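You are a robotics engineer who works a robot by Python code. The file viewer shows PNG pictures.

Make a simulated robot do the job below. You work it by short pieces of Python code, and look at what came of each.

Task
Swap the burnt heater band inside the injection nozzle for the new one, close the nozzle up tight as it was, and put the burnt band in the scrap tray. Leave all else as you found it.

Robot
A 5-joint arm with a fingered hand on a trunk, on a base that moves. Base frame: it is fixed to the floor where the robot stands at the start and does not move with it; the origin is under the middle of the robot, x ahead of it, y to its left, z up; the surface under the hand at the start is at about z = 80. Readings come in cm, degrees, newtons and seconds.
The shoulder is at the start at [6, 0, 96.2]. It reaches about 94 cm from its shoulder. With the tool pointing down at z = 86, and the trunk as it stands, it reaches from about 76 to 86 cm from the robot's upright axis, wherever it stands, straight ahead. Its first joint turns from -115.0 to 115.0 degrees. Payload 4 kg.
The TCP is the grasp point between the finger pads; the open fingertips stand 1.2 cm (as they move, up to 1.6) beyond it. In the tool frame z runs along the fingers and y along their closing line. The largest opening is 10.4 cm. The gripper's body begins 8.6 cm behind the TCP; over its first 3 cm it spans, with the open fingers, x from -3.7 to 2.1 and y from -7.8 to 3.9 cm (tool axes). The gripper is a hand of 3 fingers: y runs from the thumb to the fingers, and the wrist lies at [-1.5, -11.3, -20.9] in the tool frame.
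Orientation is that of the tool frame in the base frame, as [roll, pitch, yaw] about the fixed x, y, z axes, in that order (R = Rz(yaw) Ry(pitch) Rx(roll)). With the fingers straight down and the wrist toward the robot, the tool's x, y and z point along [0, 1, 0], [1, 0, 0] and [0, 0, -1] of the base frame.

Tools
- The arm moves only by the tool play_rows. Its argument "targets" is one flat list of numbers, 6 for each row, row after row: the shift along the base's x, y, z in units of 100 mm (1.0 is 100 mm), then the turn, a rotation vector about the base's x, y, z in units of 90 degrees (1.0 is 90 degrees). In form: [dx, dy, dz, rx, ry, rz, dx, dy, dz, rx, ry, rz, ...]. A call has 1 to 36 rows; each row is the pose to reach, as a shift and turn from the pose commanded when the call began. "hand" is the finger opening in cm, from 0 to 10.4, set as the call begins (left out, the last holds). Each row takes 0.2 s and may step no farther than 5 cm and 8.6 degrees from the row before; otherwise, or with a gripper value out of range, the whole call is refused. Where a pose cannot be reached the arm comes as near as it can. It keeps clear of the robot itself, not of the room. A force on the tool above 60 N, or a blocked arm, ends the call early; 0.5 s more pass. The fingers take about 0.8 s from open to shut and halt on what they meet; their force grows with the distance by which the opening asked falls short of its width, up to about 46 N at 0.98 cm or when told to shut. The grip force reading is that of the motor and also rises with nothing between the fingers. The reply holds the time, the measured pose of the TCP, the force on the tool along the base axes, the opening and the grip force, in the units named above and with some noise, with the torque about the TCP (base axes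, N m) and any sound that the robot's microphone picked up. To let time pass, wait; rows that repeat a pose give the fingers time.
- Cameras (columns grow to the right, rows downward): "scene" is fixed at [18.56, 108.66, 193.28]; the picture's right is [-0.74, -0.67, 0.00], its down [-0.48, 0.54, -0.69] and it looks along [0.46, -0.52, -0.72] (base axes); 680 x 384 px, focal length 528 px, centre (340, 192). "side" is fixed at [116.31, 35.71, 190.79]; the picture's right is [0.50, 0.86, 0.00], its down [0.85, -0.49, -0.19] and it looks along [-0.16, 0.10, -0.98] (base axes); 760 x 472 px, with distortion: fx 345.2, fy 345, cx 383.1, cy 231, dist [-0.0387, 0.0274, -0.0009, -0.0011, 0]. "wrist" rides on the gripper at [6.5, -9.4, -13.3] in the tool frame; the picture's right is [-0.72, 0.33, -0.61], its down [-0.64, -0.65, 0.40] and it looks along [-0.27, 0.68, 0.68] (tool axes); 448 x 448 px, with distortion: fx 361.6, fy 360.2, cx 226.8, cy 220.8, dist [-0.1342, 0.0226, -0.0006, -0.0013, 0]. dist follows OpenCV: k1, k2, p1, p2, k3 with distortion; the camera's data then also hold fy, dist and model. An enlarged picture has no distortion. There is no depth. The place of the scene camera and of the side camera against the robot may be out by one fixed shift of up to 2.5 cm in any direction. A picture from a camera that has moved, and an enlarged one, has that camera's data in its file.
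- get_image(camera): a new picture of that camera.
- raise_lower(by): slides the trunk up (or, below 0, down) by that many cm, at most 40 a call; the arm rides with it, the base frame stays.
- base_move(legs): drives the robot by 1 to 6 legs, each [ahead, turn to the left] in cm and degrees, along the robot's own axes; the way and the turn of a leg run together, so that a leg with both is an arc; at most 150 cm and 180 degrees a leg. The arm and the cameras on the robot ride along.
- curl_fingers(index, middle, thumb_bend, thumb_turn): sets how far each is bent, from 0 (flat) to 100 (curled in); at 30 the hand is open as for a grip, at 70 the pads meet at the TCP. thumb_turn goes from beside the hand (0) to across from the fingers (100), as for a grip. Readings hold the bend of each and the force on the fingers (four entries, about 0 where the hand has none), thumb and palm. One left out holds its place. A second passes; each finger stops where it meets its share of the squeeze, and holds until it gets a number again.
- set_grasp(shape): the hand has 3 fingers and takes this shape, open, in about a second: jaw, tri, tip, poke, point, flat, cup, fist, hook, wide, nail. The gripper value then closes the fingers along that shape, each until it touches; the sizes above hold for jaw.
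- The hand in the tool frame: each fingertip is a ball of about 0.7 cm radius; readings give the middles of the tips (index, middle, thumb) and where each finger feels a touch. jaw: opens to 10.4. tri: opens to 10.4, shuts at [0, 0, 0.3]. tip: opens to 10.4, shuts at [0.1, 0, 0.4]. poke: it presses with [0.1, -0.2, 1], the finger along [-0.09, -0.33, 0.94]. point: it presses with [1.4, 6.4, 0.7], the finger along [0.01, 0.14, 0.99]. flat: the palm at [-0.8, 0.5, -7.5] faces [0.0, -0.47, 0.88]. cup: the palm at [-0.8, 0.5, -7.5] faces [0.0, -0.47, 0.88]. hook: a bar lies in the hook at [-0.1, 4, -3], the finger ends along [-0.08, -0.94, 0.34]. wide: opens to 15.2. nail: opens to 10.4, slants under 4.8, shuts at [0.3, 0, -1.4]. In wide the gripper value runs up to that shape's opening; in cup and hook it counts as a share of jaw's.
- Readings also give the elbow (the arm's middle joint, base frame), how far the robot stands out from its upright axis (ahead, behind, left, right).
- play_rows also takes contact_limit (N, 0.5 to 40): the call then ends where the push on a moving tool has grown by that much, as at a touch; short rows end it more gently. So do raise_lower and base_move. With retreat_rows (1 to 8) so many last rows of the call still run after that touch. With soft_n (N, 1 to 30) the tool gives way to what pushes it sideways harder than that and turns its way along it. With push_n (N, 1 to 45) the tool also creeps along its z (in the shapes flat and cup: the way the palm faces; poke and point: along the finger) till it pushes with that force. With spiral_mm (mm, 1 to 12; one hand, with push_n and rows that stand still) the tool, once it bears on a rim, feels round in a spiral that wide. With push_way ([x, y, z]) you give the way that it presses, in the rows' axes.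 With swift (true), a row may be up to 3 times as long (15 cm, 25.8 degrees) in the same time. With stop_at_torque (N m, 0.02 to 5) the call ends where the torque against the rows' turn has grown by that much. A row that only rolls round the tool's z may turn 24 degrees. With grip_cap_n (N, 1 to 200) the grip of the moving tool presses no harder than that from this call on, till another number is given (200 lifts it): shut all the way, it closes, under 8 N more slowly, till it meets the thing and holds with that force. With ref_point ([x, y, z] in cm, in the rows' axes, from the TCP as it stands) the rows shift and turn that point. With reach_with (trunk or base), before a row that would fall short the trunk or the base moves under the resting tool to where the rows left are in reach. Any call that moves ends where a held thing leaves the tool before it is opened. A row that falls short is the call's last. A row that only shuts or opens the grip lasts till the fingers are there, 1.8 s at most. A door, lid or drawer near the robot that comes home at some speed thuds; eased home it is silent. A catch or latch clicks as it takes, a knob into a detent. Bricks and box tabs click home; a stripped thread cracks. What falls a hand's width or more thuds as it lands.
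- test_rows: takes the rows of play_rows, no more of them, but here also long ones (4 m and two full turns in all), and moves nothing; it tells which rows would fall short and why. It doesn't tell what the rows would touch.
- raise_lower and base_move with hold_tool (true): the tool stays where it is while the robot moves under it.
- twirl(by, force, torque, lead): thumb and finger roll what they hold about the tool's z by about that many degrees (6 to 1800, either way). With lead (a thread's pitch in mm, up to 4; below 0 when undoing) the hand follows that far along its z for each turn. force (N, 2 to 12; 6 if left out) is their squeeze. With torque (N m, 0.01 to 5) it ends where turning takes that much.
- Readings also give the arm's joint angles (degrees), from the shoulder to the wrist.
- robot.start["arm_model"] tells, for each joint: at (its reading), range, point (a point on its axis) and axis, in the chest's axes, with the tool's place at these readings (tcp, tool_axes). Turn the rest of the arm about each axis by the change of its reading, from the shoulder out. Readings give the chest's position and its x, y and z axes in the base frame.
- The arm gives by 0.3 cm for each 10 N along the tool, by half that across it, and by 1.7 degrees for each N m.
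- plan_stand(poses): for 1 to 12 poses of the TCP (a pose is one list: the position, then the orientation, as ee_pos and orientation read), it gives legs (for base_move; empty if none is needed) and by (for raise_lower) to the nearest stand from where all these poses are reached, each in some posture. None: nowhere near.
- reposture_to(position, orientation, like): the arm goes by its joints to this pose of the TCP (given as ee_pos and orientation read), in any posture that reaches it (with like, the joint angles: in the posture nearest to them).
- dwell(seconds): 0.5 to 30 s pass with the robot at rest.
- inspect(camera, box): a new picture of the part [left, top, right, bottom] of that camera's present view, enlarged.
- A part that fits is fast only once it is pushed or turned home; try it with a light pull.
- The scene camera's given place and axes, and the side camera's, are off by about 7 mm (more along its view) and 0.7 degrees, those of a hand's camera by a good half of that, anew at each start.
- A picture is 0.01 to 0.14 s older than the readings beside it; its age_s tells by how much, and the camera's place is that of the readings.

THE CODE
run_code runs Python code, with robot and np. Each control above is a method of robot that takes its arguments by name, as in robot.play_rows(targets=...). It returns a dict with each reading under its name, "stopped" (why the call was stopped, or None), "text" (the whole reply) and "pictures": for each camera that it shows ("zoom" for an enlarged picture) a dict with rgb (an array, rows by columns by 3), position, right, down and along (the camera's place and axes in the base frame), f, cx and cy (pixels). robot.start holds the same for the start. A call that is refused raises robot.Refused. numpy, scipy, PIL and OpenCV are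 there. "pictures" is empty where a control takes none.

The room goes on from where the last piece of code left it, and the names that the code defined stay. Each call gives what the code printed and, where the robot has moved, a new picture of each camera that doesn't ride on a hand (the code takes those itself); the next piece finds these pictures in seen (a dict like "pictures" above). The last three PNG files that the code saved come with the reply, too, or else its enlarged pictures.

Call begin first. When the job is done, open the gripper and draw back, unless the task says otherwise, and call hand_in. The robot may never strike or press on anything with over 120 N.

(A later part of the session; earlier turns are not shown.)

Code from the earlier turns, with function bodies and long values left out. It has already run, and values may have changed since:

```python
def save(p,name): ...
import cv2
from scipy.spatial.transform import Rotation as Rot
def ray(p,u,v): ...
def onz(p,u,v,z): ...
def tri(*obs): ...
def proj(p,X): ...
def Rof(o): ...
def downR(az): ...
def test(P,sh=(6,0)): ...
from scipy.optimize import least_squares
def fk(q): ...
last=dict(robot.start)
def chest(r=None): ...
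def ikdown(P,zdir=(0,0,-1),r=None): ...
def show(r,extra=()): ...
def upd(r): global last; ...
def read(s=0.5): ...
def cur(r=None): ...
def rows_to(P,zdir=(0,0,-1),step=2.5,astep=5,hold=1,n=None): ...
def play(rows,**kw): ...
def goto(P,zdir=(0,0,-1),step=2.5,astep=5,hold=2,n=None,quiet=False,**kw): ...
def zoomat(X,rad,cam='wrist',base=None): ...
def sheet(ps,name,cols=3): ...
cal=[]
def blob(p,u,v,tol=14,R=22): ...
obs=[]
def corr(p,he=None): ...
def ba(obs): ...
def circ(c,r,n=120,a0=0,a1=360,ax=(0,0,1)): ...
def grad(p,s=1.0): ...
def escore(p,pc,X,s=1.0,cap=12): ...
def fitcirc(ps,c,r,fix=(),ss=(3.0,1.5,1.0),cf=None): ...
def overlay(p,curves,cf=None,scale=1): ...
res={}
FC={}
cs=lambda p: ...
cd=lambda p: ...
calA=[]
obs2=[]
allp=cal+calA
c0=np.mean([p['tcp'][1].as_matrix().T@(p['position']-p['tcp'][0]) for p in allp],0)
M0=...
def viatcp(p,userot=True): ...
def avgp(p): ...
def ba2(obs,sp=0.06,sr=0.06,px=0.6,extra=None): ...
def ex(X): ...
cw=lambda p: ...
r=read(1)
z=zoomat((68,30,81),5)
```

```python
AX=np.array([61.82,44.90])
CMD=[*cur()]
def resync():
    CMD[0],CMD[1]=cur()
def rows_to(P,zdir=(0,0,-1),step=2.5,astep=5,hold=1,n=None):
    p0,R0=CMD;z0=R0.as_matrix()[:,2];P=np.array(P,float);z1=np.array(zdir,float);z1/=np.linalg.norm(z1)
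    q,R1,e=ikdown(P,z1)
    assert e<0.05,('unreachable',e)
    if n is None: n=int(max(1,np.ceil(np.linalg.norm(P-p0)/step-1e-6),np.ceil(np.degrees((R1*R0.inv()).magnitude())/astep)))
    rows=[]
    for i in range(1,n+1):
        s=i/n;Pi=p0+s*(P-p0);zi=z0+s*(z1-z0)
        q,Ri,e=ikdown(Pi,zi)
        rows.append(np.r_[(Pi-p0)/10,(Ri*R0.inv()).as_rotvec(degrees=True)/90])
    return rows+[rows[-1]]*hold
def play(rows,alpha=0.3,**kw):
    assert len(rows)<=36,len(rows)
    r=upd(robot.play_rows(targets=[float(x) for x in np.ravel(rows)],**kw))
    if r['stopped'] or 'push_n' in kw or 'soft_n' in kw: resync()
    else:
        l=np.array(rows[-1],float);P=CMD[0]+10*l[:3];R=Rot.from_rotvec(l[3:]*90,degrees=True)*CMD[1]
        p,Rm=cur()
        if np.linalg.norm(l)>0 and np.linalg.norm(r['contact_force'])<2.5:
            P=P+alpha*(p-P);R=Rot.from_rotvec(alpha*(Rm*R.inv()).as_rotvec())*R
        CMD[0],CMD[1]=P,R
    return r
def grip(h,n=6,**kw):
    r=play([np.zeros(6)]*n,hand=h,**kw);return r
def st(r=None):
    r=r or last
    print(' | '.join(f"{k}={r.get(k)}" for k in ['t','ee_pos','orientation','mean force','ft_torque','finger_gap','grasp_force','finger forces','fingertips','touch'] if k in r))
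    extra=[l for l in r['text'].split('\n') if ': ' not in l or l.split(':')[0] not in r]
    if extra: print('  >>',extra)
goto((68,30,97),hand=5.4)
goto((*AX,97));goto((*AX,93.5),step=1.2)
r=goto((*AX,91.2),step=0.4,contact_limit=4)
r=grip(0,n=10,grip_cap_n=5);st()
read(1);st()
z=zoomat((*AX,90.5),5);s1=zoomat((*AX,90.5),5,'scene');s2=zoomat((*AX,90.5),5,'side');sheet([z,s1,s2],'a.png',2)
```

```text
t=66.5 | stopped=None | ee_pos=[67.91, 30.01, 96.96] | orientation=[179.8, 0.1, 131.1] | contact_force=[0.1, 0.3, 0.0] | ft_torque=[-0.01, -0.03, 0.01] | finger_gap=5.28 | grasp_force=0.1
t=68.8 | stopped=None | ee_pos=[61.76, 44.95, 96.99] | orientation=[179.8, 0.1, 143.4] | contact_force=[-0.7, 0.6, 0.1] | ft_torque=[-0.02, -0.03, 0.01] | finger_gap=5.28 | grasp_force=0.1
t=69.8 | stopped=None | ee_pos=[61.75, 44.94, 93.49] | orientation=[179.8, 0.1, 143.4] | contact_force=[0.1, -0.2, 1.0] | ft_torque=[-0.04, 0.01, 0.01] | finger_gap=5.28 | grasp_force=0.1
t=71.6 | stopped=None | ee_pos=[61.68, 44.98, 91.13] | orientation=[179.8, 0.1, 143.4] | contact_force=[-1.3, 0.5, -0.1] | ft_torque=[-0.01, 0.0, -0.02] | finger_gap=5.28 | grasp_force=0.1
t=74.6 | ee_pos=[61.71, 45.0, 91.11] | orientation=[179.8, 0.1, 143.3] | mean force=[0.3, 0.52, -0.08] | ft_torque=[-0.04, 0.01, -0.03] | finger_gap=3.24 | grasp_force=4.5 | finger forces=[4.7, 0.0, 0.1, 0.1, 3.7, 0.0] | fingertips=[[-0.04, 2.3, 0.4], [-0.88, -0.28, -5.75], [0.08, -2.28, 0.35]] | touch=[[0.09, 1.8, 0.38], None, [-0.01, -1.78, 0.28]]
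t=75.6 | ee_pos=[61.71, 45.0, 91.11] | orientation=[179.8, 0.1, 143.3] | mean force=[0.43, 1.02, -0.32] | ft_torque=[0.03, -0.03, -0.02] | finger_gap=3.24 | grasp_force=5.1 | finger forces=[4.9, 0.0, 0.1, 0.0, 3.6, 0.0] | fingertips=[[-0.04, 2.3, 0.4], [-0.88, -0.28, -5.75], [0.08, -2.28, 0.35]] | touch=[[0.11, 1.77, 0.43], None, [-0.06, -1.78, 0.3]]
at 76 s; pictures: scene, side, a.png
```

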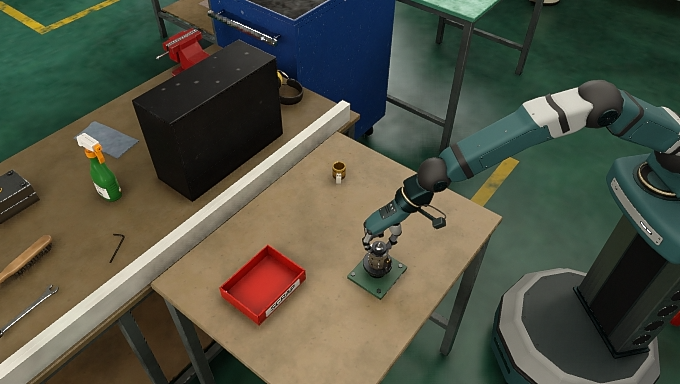

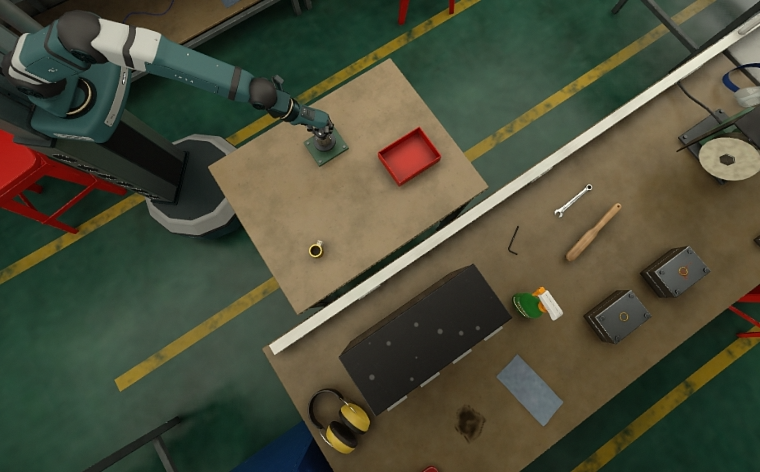

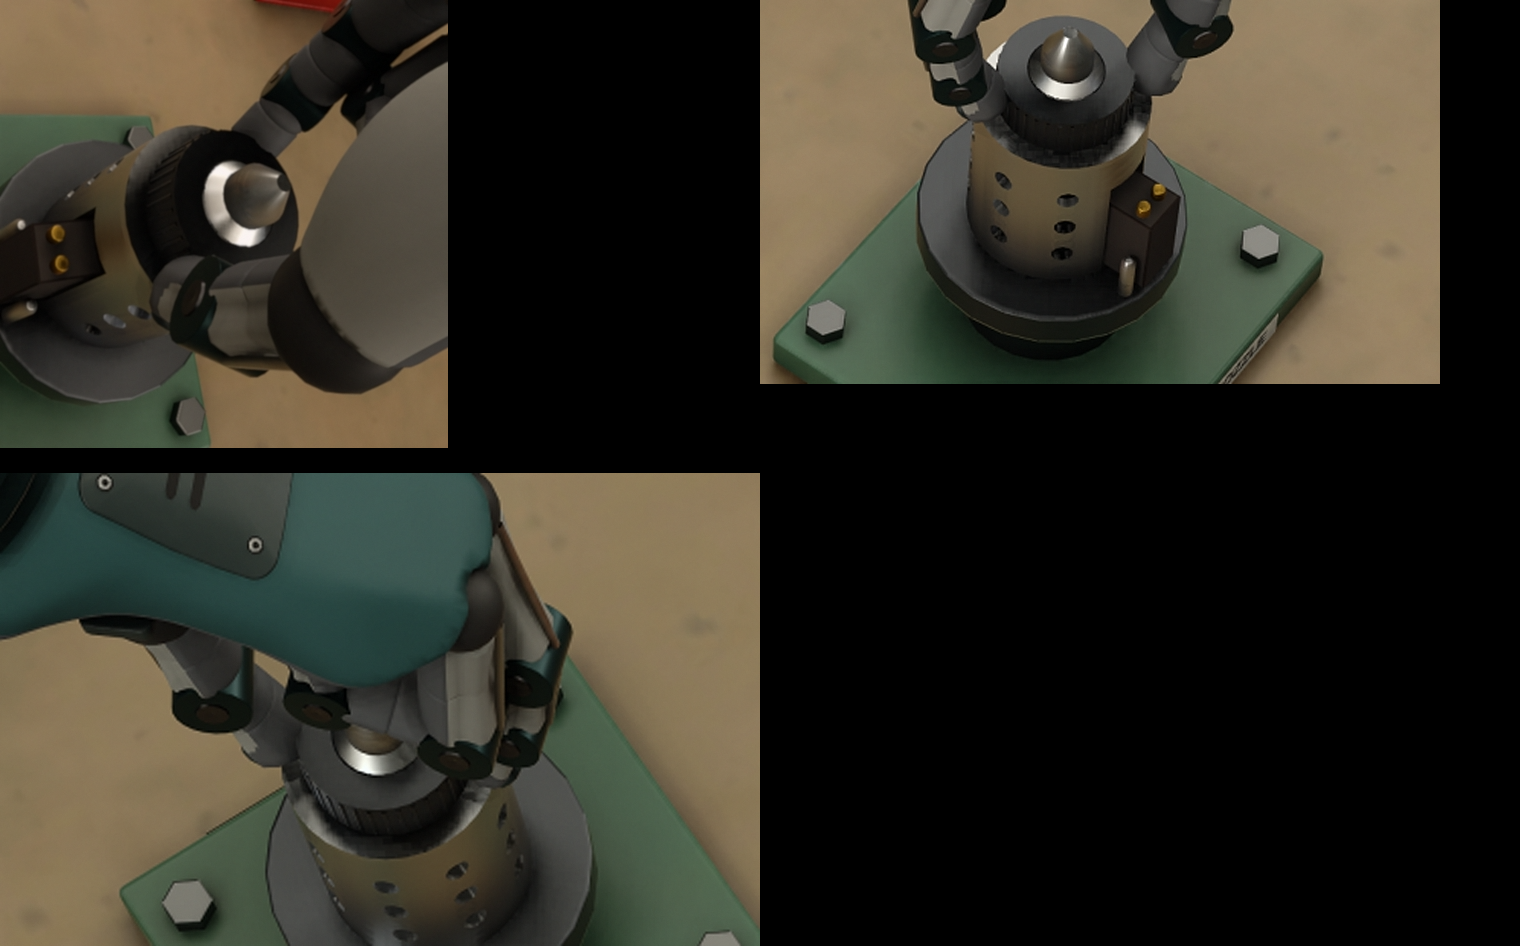

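```python
nut0=zoomat((*AX,91),2.6);nut0s=zoomat((*AX,91),3,'scene')
grip(4.2,n=4,grip_cap_n=200)
r=upd(robot.twirl(by=-45,force=10,torque=0.08,lead=-1.5));resync();print(r['text'])
n1=zoomat((*AX,91),2.6);sheet([nut0,n1],'a.png',2)
```

```text
t: 80.6
ee_pos: [61.73, 45.0, 91.11]
orientation: [179.6, 0.2, 143.2]
contact_force: [1.2, 0.7, 0.1]
mean force: [1.33, 1.31, -0.12]
ft_torque: [0.05, -0.04, 0.03]
finger_gap: 3.02
grasp_force: 9.5
shape: tip
bend: [58.0, 100.0, 57.0, 100.0]
finger forces: [9.7, 0.1, 0.0, 0.1, 7.8, 0.0]
fingertips: [[-0.01, 2.15, 0.44], [-0.8, -0.25, -5.87], [0.15, -2.27, 0.27]]
touch: [[0.06, 1.8, 0.46], -, [0.0, -1.69, 0.29]]
joint angles: [0.3, 53.1, 0.0, 67.0, 0.0, 22.5, -0.3]
elbow: [36.63, 8.96, 126.53]
trunk travel left (down, up): [-60.5, 38.5]
robot x, y, heading: [15.16, -19.63, 53.5]
stands out: [84.1, 28.6, 32.6, 32.6]
chest position: [15.23, -19.4, 109.26]
chest axes: [[0.598, 0.8015, -0.0003], [-0.8015, 0.598, -0.0001], [0.0001, 0.0003, 1.0]]
fingers rolled: 0.0
strokes: 0
stopped: the wrist has no room to roll
at 81 s; pictures: scene, side, a.png
```

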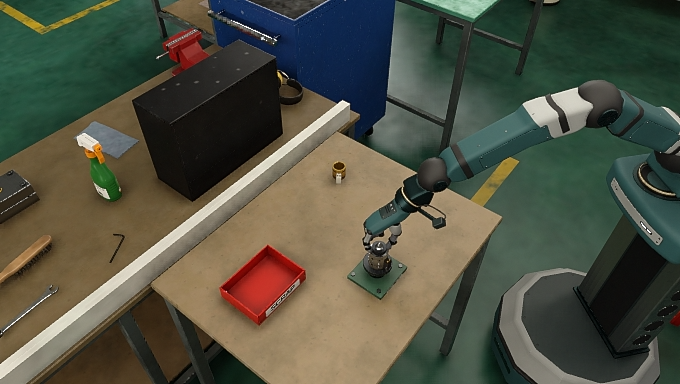

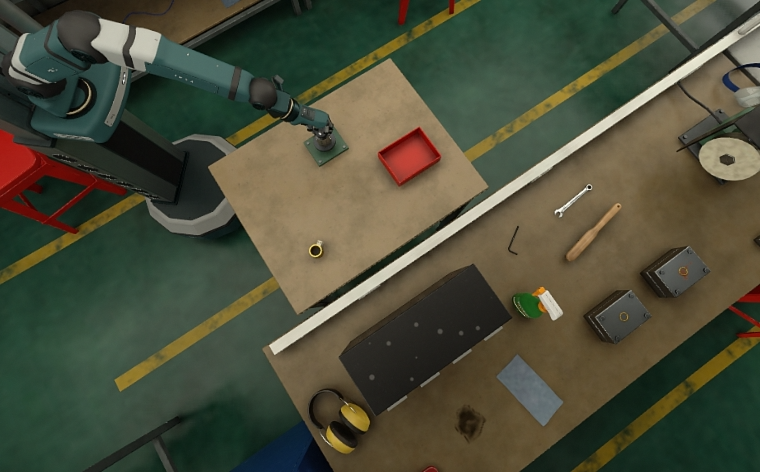

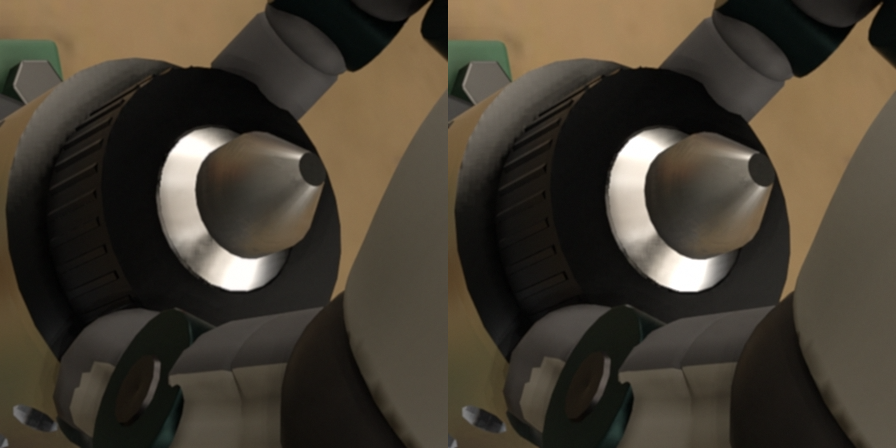

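```python
r=upd(robot.twirl(by=-45,force=10));resync();print(r['text'])
n2=zoomat((*AX,91),2.6);sheet([nut0,n2],'a.png',2)
```

```text
t: 87.5
ee_pos: [61.87, 44.93, 91.13]
orientation: [179.7, 0.3, 143.1]
contact_force: [0.3, -0.2, 0.5]
ft_torque: [0.05, 0.01, -0.01]
finger_gap: 3.79
grasp_force: 0.0
shape: tip
bend: [54.0, 96.0, 55.0, 100.0]
finger forces: [0.1, 0.0, 0.0, 0.0, 0.1, 0.0]
fingertips: [[0.14, 2.66, 0.37], [-0.79, -0.25, -5.07], [-0.04, -2.68, 0.29]]
joint angles: [0.3, 53.2, 0.0, 66.8, 0.0, 22.7, -0.3]
elbow: [36.41, 9.11, 126.33]
trunk travel left (down, up): [-60.5, 38.5]
robot x, y, heading: [15.16, -19.63, 53.5]
stands out: [84.4, 28.6, 32.6, 32.6]
chest position: [15.22, -19.41, 109.26]
chest axes: [[0.5981, 0.8014, -0.0001], [-0.8014, 0.5981, -0.0001], [0.0, 0.0001, 1.0]]
fingers rolled: -45.0
strokes: 3
at 88 s; pictures: scene, side, a.png
```

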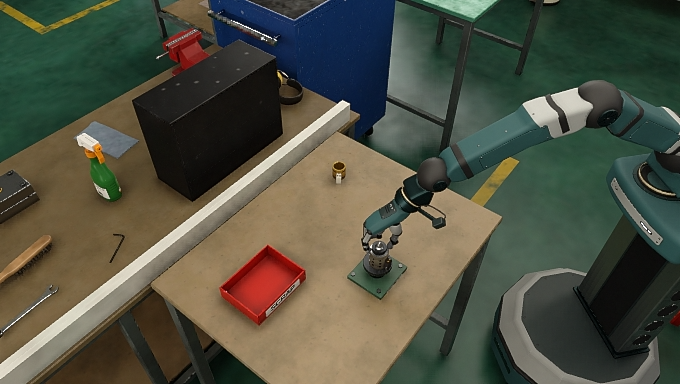

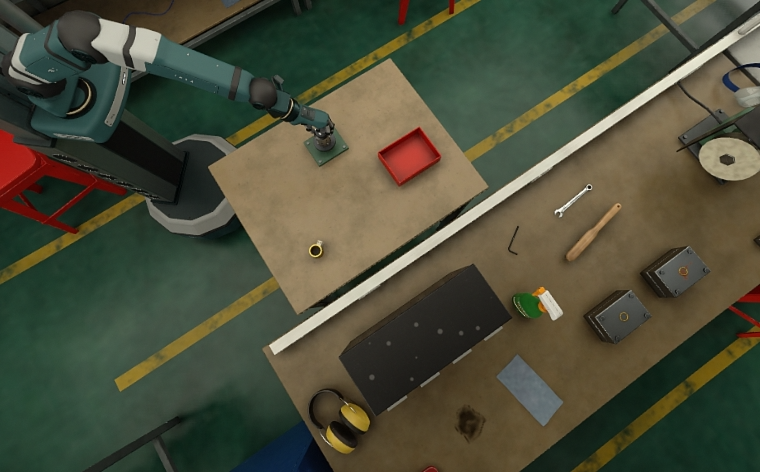

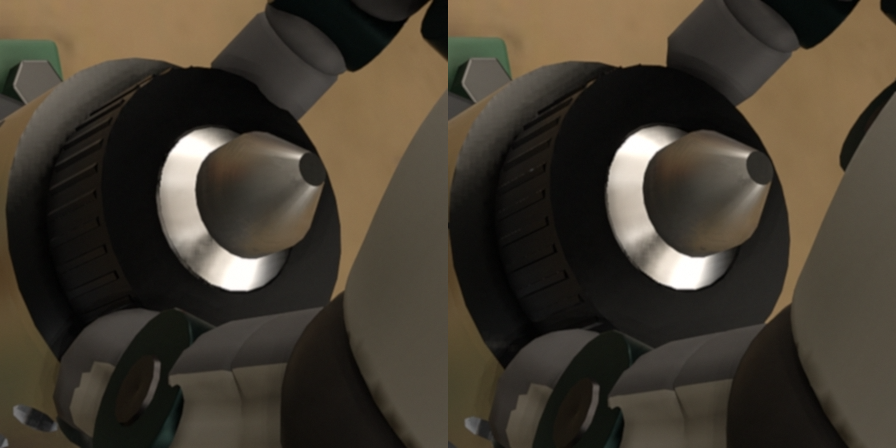

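```python
def nutpose(p,z=91.18):
    x,s=fitcirc([p],(*AX,z-0.08),0.98,fix=(2,3),cf=cw);return x
def unwrap(p,c,r=1.8,z0=89.9,z1=91.4,a0=130,a1=260,cf=None,gain=3.5,k=8):
    cf=cf or cw
    A,Z=np.meshgrid(np.radians(np.linspace(a0,a1,int((a1-a0)*k))),np.linspace(z1,z0,150))
    X=np.stack([c[0]+r*np.cos(A),c[1]+r*np.sin(A),Z],-1).reshape(-1,3)
    uv=proj(cf(p),X).reshape(*A.shape,2).astype(np.float32)
    im=cv2.remap(np.asarray(p['rgb']),uv[...,0],uv[...,1],cv2.INTER_CUBIC)
    im=np.clip(im.astype(float)*gain,0,255).astype(np.uint8)
    for a in range(a0,a1,10): cv2.line(im,(int((a-a0)*k),0),(int((a-a0)*k),8),(255,255,0),1)
    return im
ims=[]
for p in (nut0,n1,n2):
    c=nutpose(p);print(c);ims.append(unwrap(p,c))
sheet(ims,'a.png',1)
```

```text
[61.771 44.917 91.1    0.98 ]
[61.772 44.911 91.1    0.98 ]
[61.853 44.873 91.1    0.98 ]
at 88 s; pictures: a.png
```

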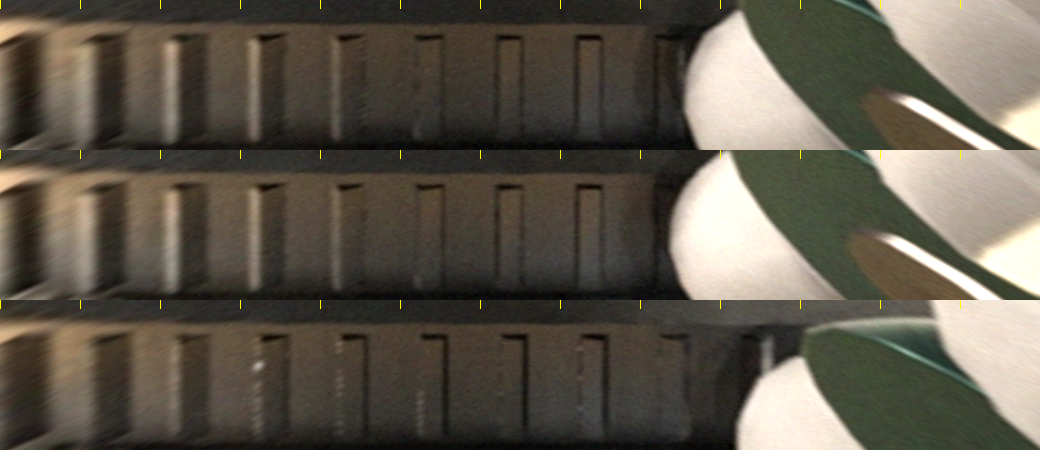

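```python
ims=[unwrap(n2,nutpose(n2))]
for k in range(4):
    r=upd(robot.twirl(by=-14,force=10));resync();print(r.get('fingers rolled'),r.get('strokes'),r['stopped'],r['ee_pos'],r['finger_gap'])
    p=zoomat((*AX,91),2.6);ims.append(unwrap(p,nutpose(p)))
sheet(ims,'a.png',1);sheet([nut0,p],'b.png',2)
```

```text
-14.0 1 None [61.86, 44.92, 91.12] 3.79
-14.0 2 None [61.87, 44.92, 91.13] 3.8
-16.0 2 None [61.87, 44.92, 91.12] 3.82
-12.0 1 None [61.86, 44.92, 91.12] 4.1
at 112 s; pictures: scene, side, a.png, b.png
```

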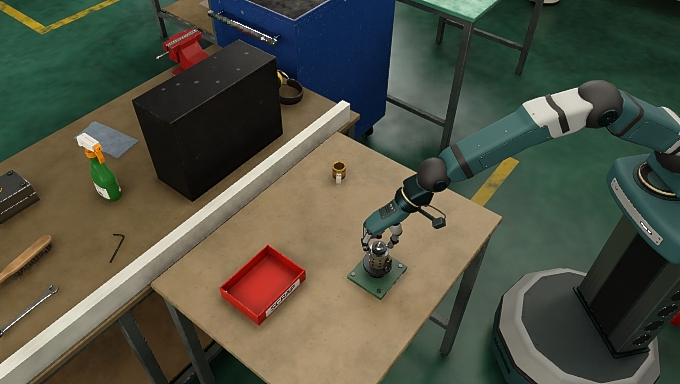

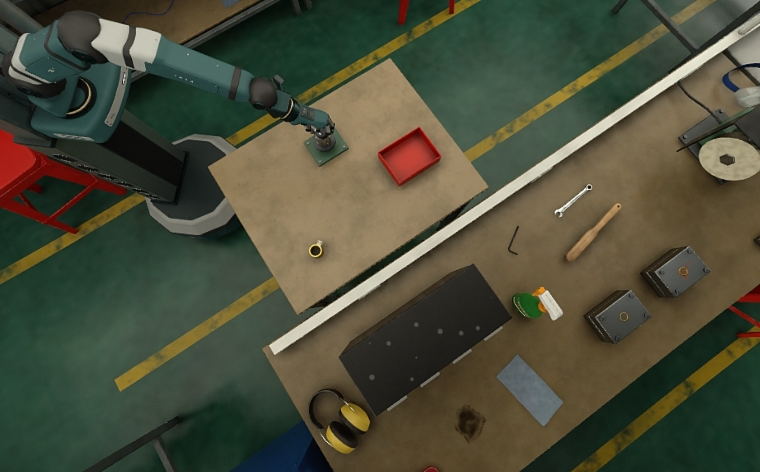

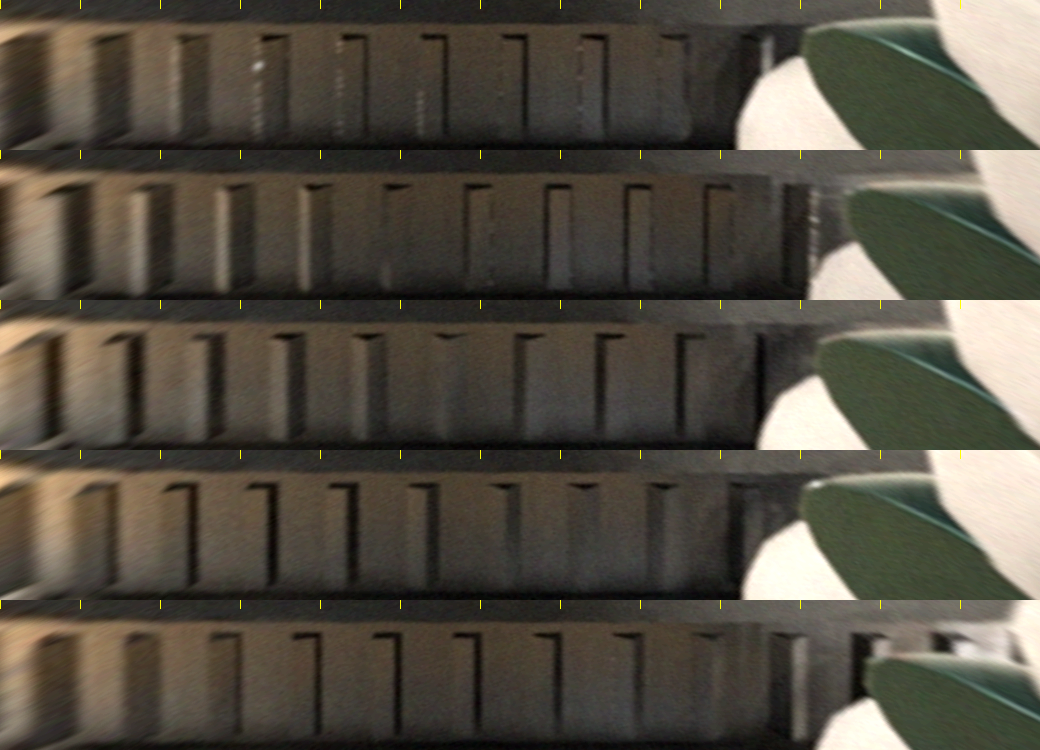

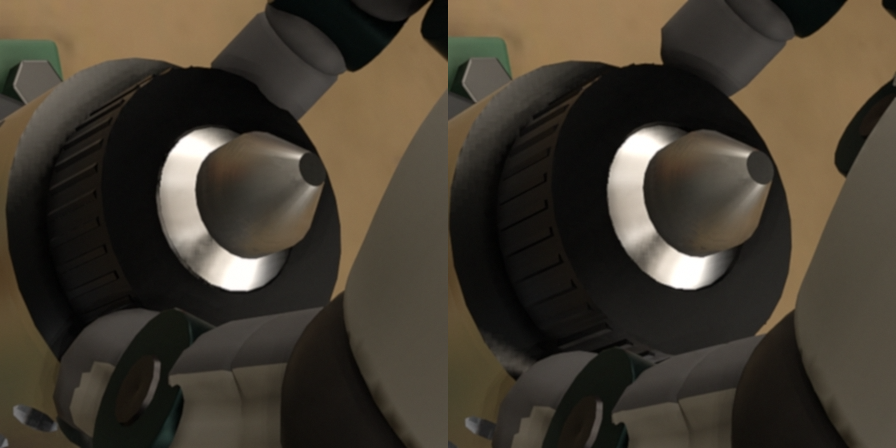

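```python
rolled=-45-14-14-16-12
r=upd(robot.twirl(by=-260,force=8,lead=-1.5));resync();print(r['text']);rolled+=r['fingers rolled']
p=zoomat((*AX,91),2.6)
def nutz(p,z):
    return max((fitcirc([p],(61.8,44.9,z+dz),1.8,fix=(0,1,3),cf=cw,ss=(2.0,1.0)) for dz in (-0.1,0,0.1)),key=lambda t:t[1])
print(nutz(nut0,91.2),nutz(p,91.35))
s1=zoomat((*AX,90.5),3,'scene')
sheet([nut0,p],'b.png',2);sheet([nut0s,s1],'a.png',2)
```

```text
t: 115.2
ee_pos: [61.85, 44.96, 91.12]
orientation: [179.7, 0.3, 143.2]
contact_force: [0.4, 1.3, 0.7]
mean force: [0.77, 0.3, 0.03]
ft_torque: [0.02, -0.02, 0.02]
finger_gap: 2.95
grasp_force: 8.0
shape: tip
bend: [58.0, 100.0, 58.0, 100.0]
finger forces: [7.3, 0.0, 0.0, 0.0, 6.6, 0.0]
fingertips: [[-0.05, 2.22, 0.38], [-0.78, -0.31, -5.75], [-0.03, -2.25, 0.29]]
touch: [[0.01, 1.71, 0.41], -, [0.0, -1.76, 0.34]]
joint angles: [0.3, 53.2, 0.0, 66.8, 0.0, 22.7, -0.3]
elbow: [36.41, 9.11, 126.33]
trunk travel left (down, up): [-60.5, 38.5]
robot x, y, heading: [15.16, -19.63, 53.5]
stands out: [84.1, 28.6, 32.6, 32.6]
chest position: [15.22, -19.41, 109.26]
chest axes: [[0.598, 0.8015, -0.0002], [-0.8015, 0.598, 0.0], [0.0001, 0.0002, 1.0]]
fingers rolled: 0.0
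strokes: 0
stopped: the wrist has no room to roll
(array([61.8  , 44.9  , 91.129,  1.8  ]), np.float64(1.108)) (array([61.8 , 44.9 , 91.23,  1.8 ]), np.float64(0.949))
at 115 s; pictures: scene, side, b.png, a.png
```

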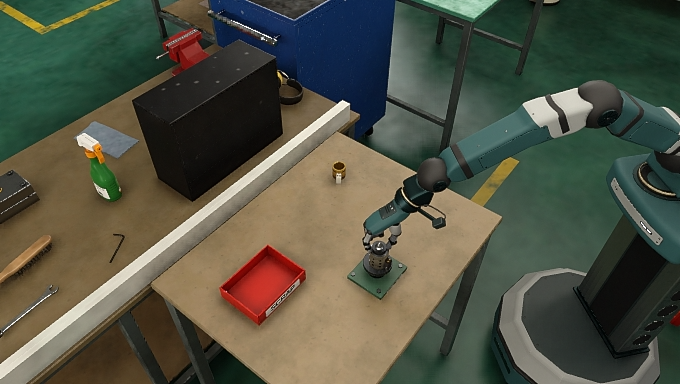

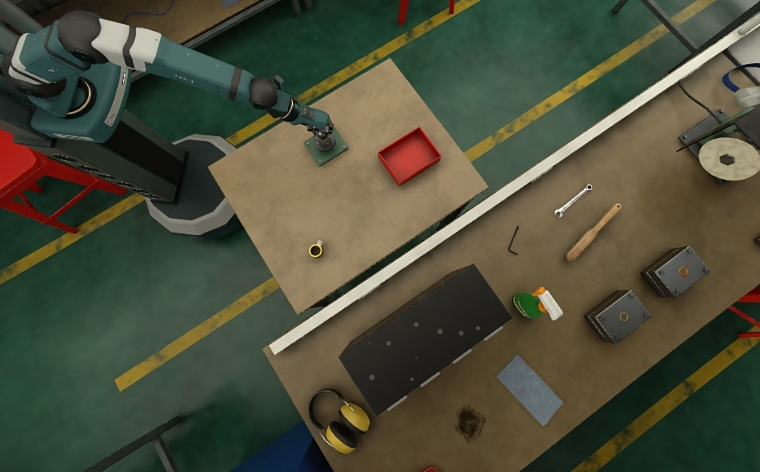

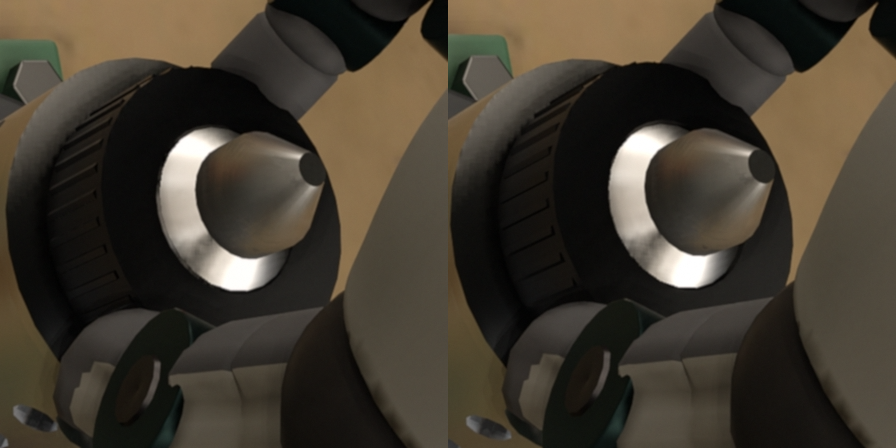

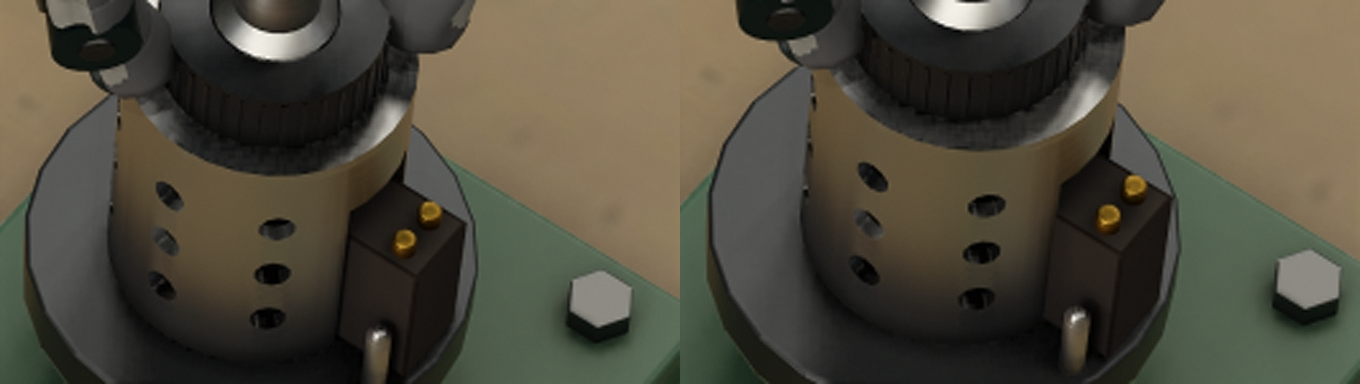

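```python
def zoomat(X,rad,cam='wrist',base=None):
    if base is None:
        base=robot.get_image(camera=cam)['pictures'][cam]
    pc=corr(base) if cam=='wrist' else corr(base,FC[cam])
    uv=proj(pc,X)[0];d=(np.array(X)-base['position'])@base['along'];h=base['f']*rad/d
    H,W=base['rgb'].shape[:2]
    box=[max(0,uv[0]-h),max(0,uv[1]-h),min(W,uv[0]+h),min(H,uv[1]+h)]
    r=robot.inspect(camera=cam,box=[int(round(b)) for b in box]);z=r['pictures']['zoom']
    z['tcp']=cur();return z
def tw(by,force=8,**kw):
    global rolled
    r=upd(robot.twirl(by=by,force=force,**kw));resync();rolled+=r.get('fingers rolled',0)
    print('rolled',r.get('fingers rolled'),'total',rolled,'strokes',r.get('strokes'),'|',r['stopped'],r['ee_pos'],r['finger_gap'],[l for l in r['text'].split('\n') if l.startswith(('stopped','sound','heard'))]);return r
ps=[nut0];ss=[]
for k in range(2):
    r=tw(-130)
    p=zoomat((*AX,91),2.6);ps.append(p);print(nutz(p,91.35));ss.append(zoomat((*AX,90.8),3,'scene'))
sheet(ps,'b.png',3);sheet(ss,'a.png',2)
```

```text
rolled -129.0 total -230.0 strokes 5 | None [61.86, 44.93, 91.12] 3.91 []
(array([61.8  , 44.9  , 91.312,  1.8  ]), np.float64(1.113))
rolled -128.0 total -358.0 strokes 5 | None [61.85, 44.95, 91.13] 3.82 []
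(array([61.8  , 44.9  , 91.373,  1.8  ]), np.float64(1.012))
at 139 s; pictures: scene, side, b.png, a.png
```

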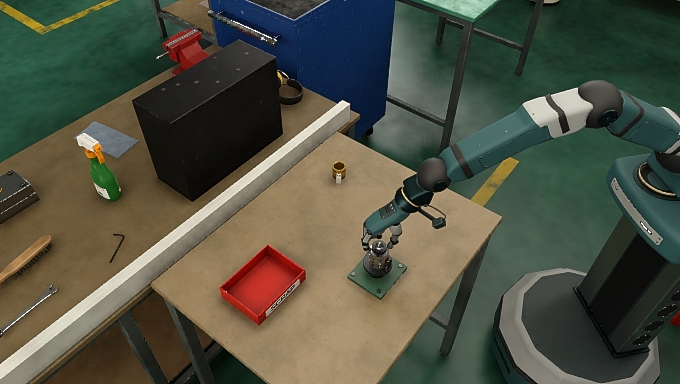

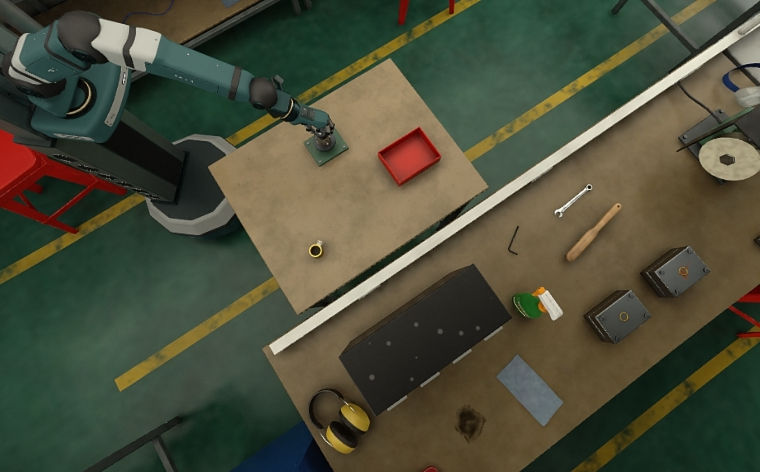

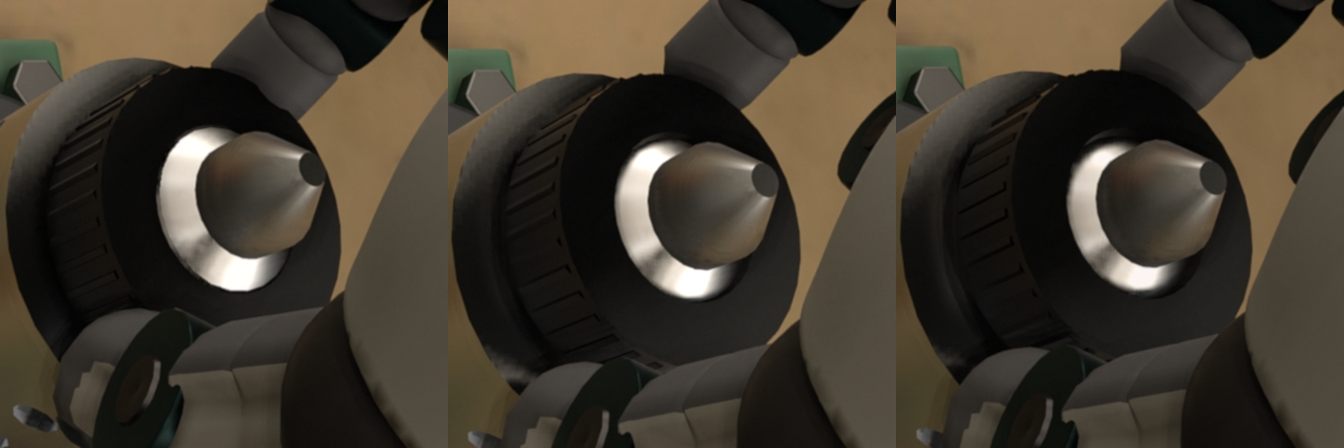

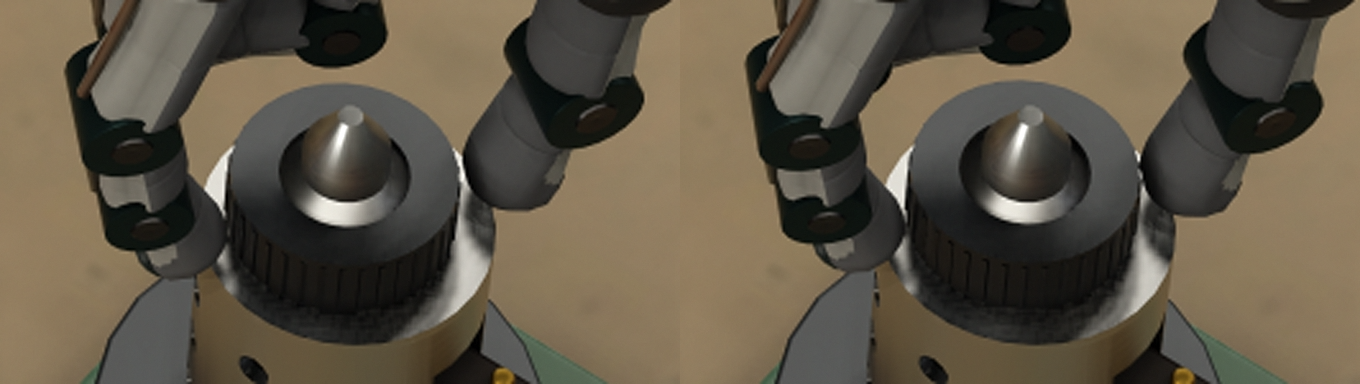

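```python
def rel(d,n=1,hold=1,quiet=True,**kw):
    return goto(CMD[0]+np.array(d,float),n=n,hold=hold,quiet=quiet,**kw)
ps=[];ss=[];zz=91.37
for k in range(2):
    rel((0,0,0.2 if k==0 else 0.12))
    r=tw(-180)
    p=zoomat((*AX,91.3),2.6);ps.append(p);o=nutz(p,zz+0.12);zz=o[0][2];print(o);ss.append(zoomat((*AX,90.8),3,'scene'))
sheet(ps,'b.png',3);sheet(ss,'a.png',2)
```

```text
rolled -178.0 total -536.0 strokes 6 | None [61.84, 44.97, 91.33] 3.89 []
(array([61.8  , 44.9  , 91.478,  1.8  ]), np.float64(0.678))
rolled -177.0 total -713.0 strokes 6 | None [61.8, 44.89, 91.51] 3.9 []
(array([61.8  , 44.9  , 91.597,  1.8  ]), np.float64(0.971))
at 170 s; pictures: scene, side, b.png, a.png
```

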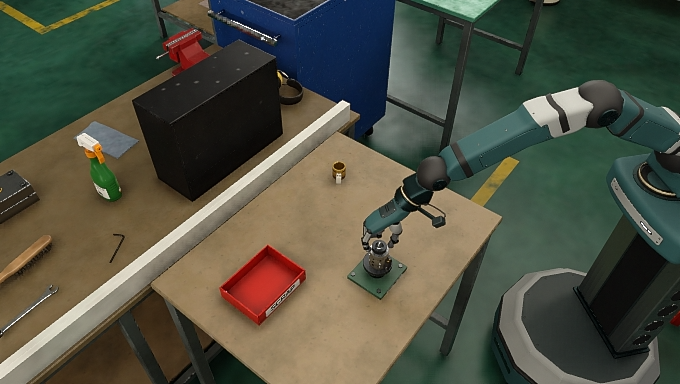

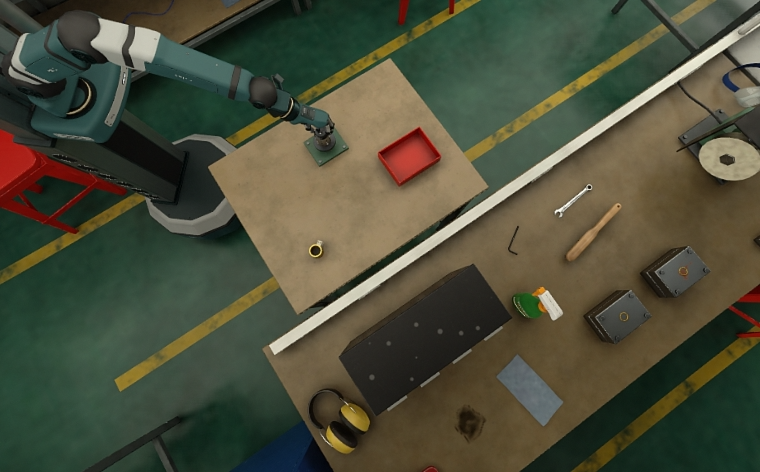

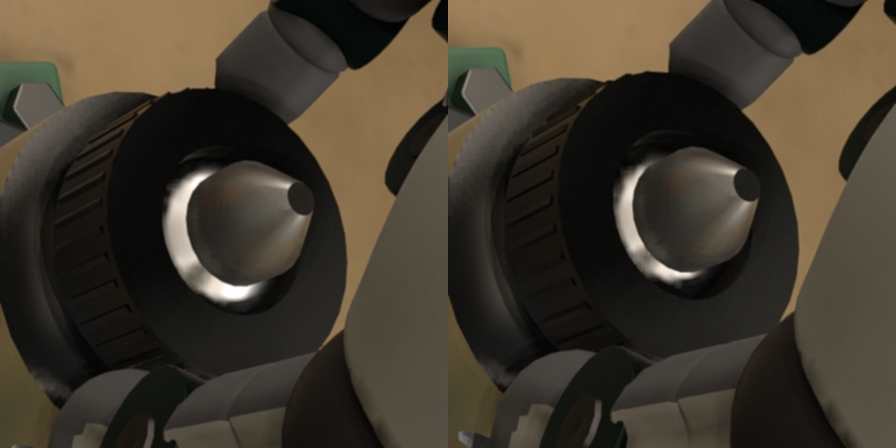

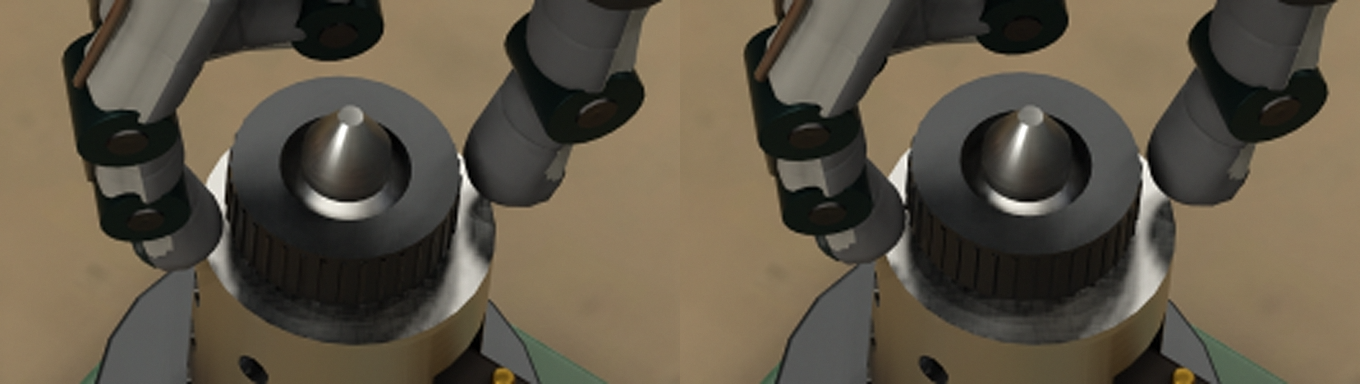

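```python
def pulltest(cap=6,d=0.35):
    grip(0,n=5,grip_cap_n=cap);read(0.6);f0=np.array(last['mean force']);z0=last['ee_pos'][2]
    r=rel((0,0,d),n=4,hold=3,alpha=0,contact_limit=4)
    read(0.6);f1=np.array(last['mean force']);print('pull',(f1-f0).round(2),'dz',round(last['ee_pos'][2]-z0,2),r['stopped'],last['finger_gap'],last.get('touch'))
    return r['stopped'] is None and f1[2]-f0[2]>-1.2
ps=[];ss=[]
for k in range(3):
    P0=CMD[0].copy()
    free=pulltest()
    ss.append(zoomat((*AX,90.8),3,'scene'))
    if free: print('free');break
    grip(4.0,n=3)
    goto((61.83,44.93,P0[2]+0.1),n=1,quiet=True)
    r=tw(-180)
    p=zoomat((*AX,91.3),2.6);ps.append(p);o=nutz(p,zz+0.1);zz=o[0][2];print(o)
ss.append(zoomat((*AX,90.8),3,'scene'))
if ps: sheet(ps,'b.png',3)
sheet(ss,'a.png',2)
```

```text
t=174.4 | stopped=stopped in row 5: the force on the tool changed by as much as was asked; the commanded pose now lies on the row's line, as far along as the tool got | ee_pos=[61.82, 44.95, 91.53] | orientation=[179.6, 0.0, 142.9] | contact_force=[0.7, -0.7, -0.6] | ft_torque=[0.01, -0.01, -0.01] | finger_gap=3.11 | grasp_force=6.5
pull [-0.28 -0.88 -0.82] dz 0.04 stopped in row 5: the force on the tool changed by as much as was asked; the commanded pose now lies on the row's line, as far along as the tool got 3.11 [[-0.03, 1.74, 0.39], None, [0.07, -1.84, 0.27]]
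rolled -179.0 total -892.0 strokes 7 | None [61.69, 44.98, 91.69] 3.85 []
(array([61.8  , 44.9  , 91.633,  1.8  ]), np.float64(1.42))
t=197.8 | stopped=stopped in row 5: the force on the tool changed by as much as was asked; the commanded pose now lies on the row's line, as far along as the tool got | ee_pos=[61.68, 45.06, 91.78] | orientation=[-179.9, -0.1, 142.9] | contact_force=[1.4, 0.9, -1.6] | ft_torque=[-0.01, -0.04, 0.01] | finger_gap=2.95 | grasp_force=6.1
pull [ 0.9  -0.33 -2.21] dz 0.09 stopped in row 5: the force on the tool changed by as much as was asked; the commanded pose now lies on the row's line, as far along as the tool got 2.95 [[-0.17, 1.73, 0.35], None, [-0.02, -1.92, 0.29]]
rolled -178.0 total -1070.0 strokes 6 | None [61.86, 44.84, 91.82] 4.14 []
(array([61.8  , 44.9  , 91.744,  1.8  ]), np.float64(0.543))
pull [ 0.02  0.08 -0.44] dz 0.32 None 3.07 [[0.05, 1.78, 0.48], None, [-0.04, -1.9, 0.35]]
free
at 220 s; pictures: scene, side, b.png, a.png
```

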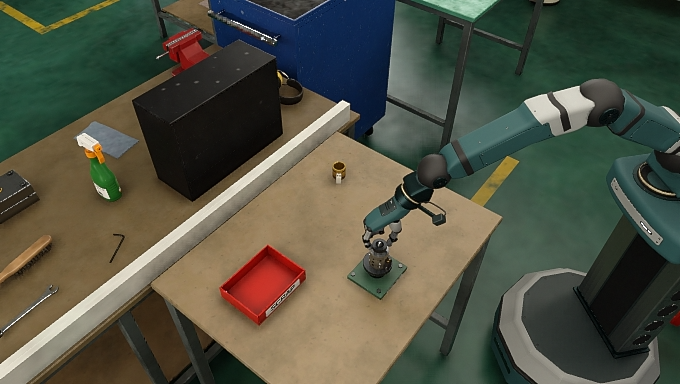

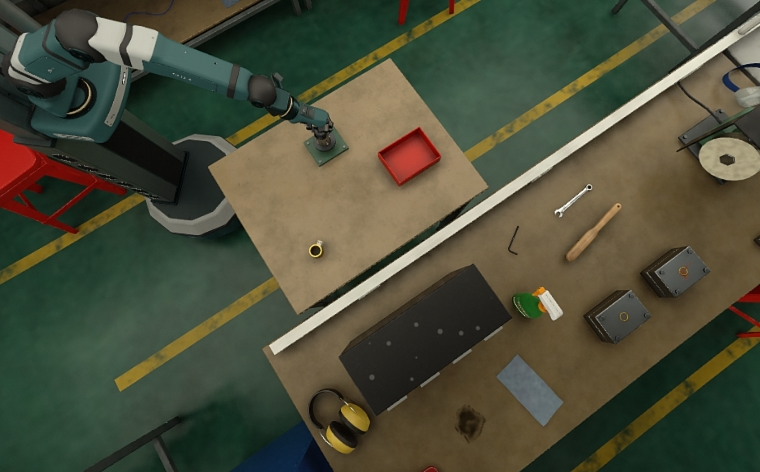

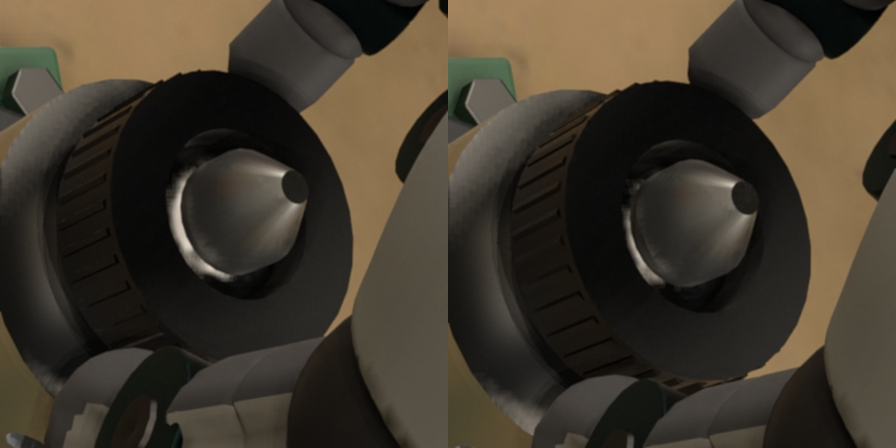

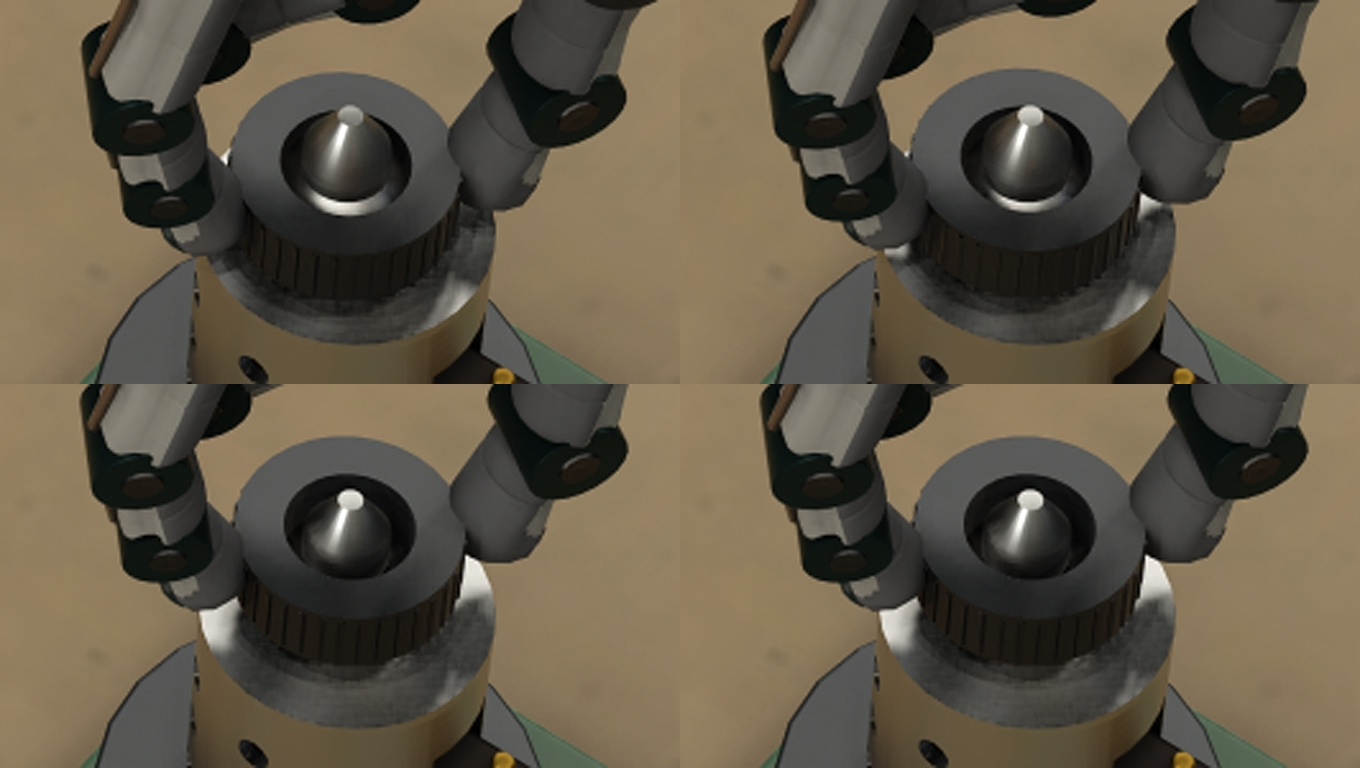

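```python
print(last['ee_pos'])
r=rel((0,0,2.5),n=8,contact_limit=3,quiet=False)
goto((*CMD[0][:2],98),step=1)
read();st()
p=zoomat(cur()[0]+(0,0,-0.5),3);nuthand=p
s=zoomat((*AX,89),5,'scene')
NUT=np.array([72.,30.])
goto((*NUT,98),step=1.5);goto((*NUT,82.3),step=1.2);read();st()
p2=zoomat(cur()[0]+(0,0,-0.5),3);s2=zoomat(cur()[0]+(0,0,-0.5),4,'scene')
sheet([p,p2],'a.png',2);sheet([s,s2],'b.png',2)
```

```text
[61.92, 44.9, 92.13]
t=221.9 | stopped=None | ee_pos=[61.87, 44.89, 94.64] | orientation=[-179.8, 0.0, 142.9] | contact_force=[0.5, -0.4, 0.5] | ft_torque=[-0.03, -0.02, -0.01] | finger_gap=3.07 | grasp_force=6.1
t=223.2 | stopped=None | ee_pos=[61.82, 44.85, 97.92] | orientation=[-179.9, 0.0, 142.9] | contact_force=[1.3, -0.5, -1.1] | ft_torque=[-0.04, 0.01, 0.03] | finger_gap=3.07 | grasp_force=5.9
t=223.7 | ee_pos=[61.83, 44.85, 97.9] | orientation=[-179.8, 0.0, 142.9] | mean force=[0.29, -0.2, -0.36] | ft_torque=[-0.01, 0.0, 0.01] | finger_gap=3.07 | grasp_force=6.2 | finger forces=[5.3, 0.0, 0.0, 0.1, 5.6, 0.0] | fingertips=[[-0.01, 2.2, 0.34], [-0.85, -0.3, -5.84], [-0.12, -2.37, 0.29]] | touch=[[0.11, 1.8, 0.36], None, [0.0, -1.84, 0.31]]
t=226.6 | stopped=None | ee_pos=[72.01, 30.06, 97.91] | orientation=[179.8, 0.0, 128.6] | contact_force=[-0.4, 0.2, -1.7] | ft_torque=[-0.04, -0.01, 0.03] | finger_gap=3.07 | grasp_force=6.0
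t=229.9 | stopped=None | ee_pos=[72.08, 30.09, 82.38] | orientation=[179.8, 0.0, 128.7] | contact_force=[0.2, -0.5, -1.2] | ft_torque=[0.0, 0.01, 0.0] | finger_gap=3.07 | grasp_force=6.0
t=230.4 | ee_pos=[72.08, 30.09, 82.41] | orientation=[179.8, 0.0, 128.7] | mean force=[-0.07, 0.42, -0.39] | ft_torque=[-0.01, 0.02, 0.03] | finger_gap=3.07 | grasp_force=5.5 | finger forces=[5.2, 0.1, 0.0, 0.0, 5.6, 0.1] | fingertips=[[-0.01, 2.2, 0.34], [-0.85, -0.3, -5.84], [-0.12, -2.37, 0.29]] | touch=[[0.11, 1.75, 0.37], None, [0.06, -1.78, 0.26]]
at 230 s; pictures: scene, side, a.png, b.png
```

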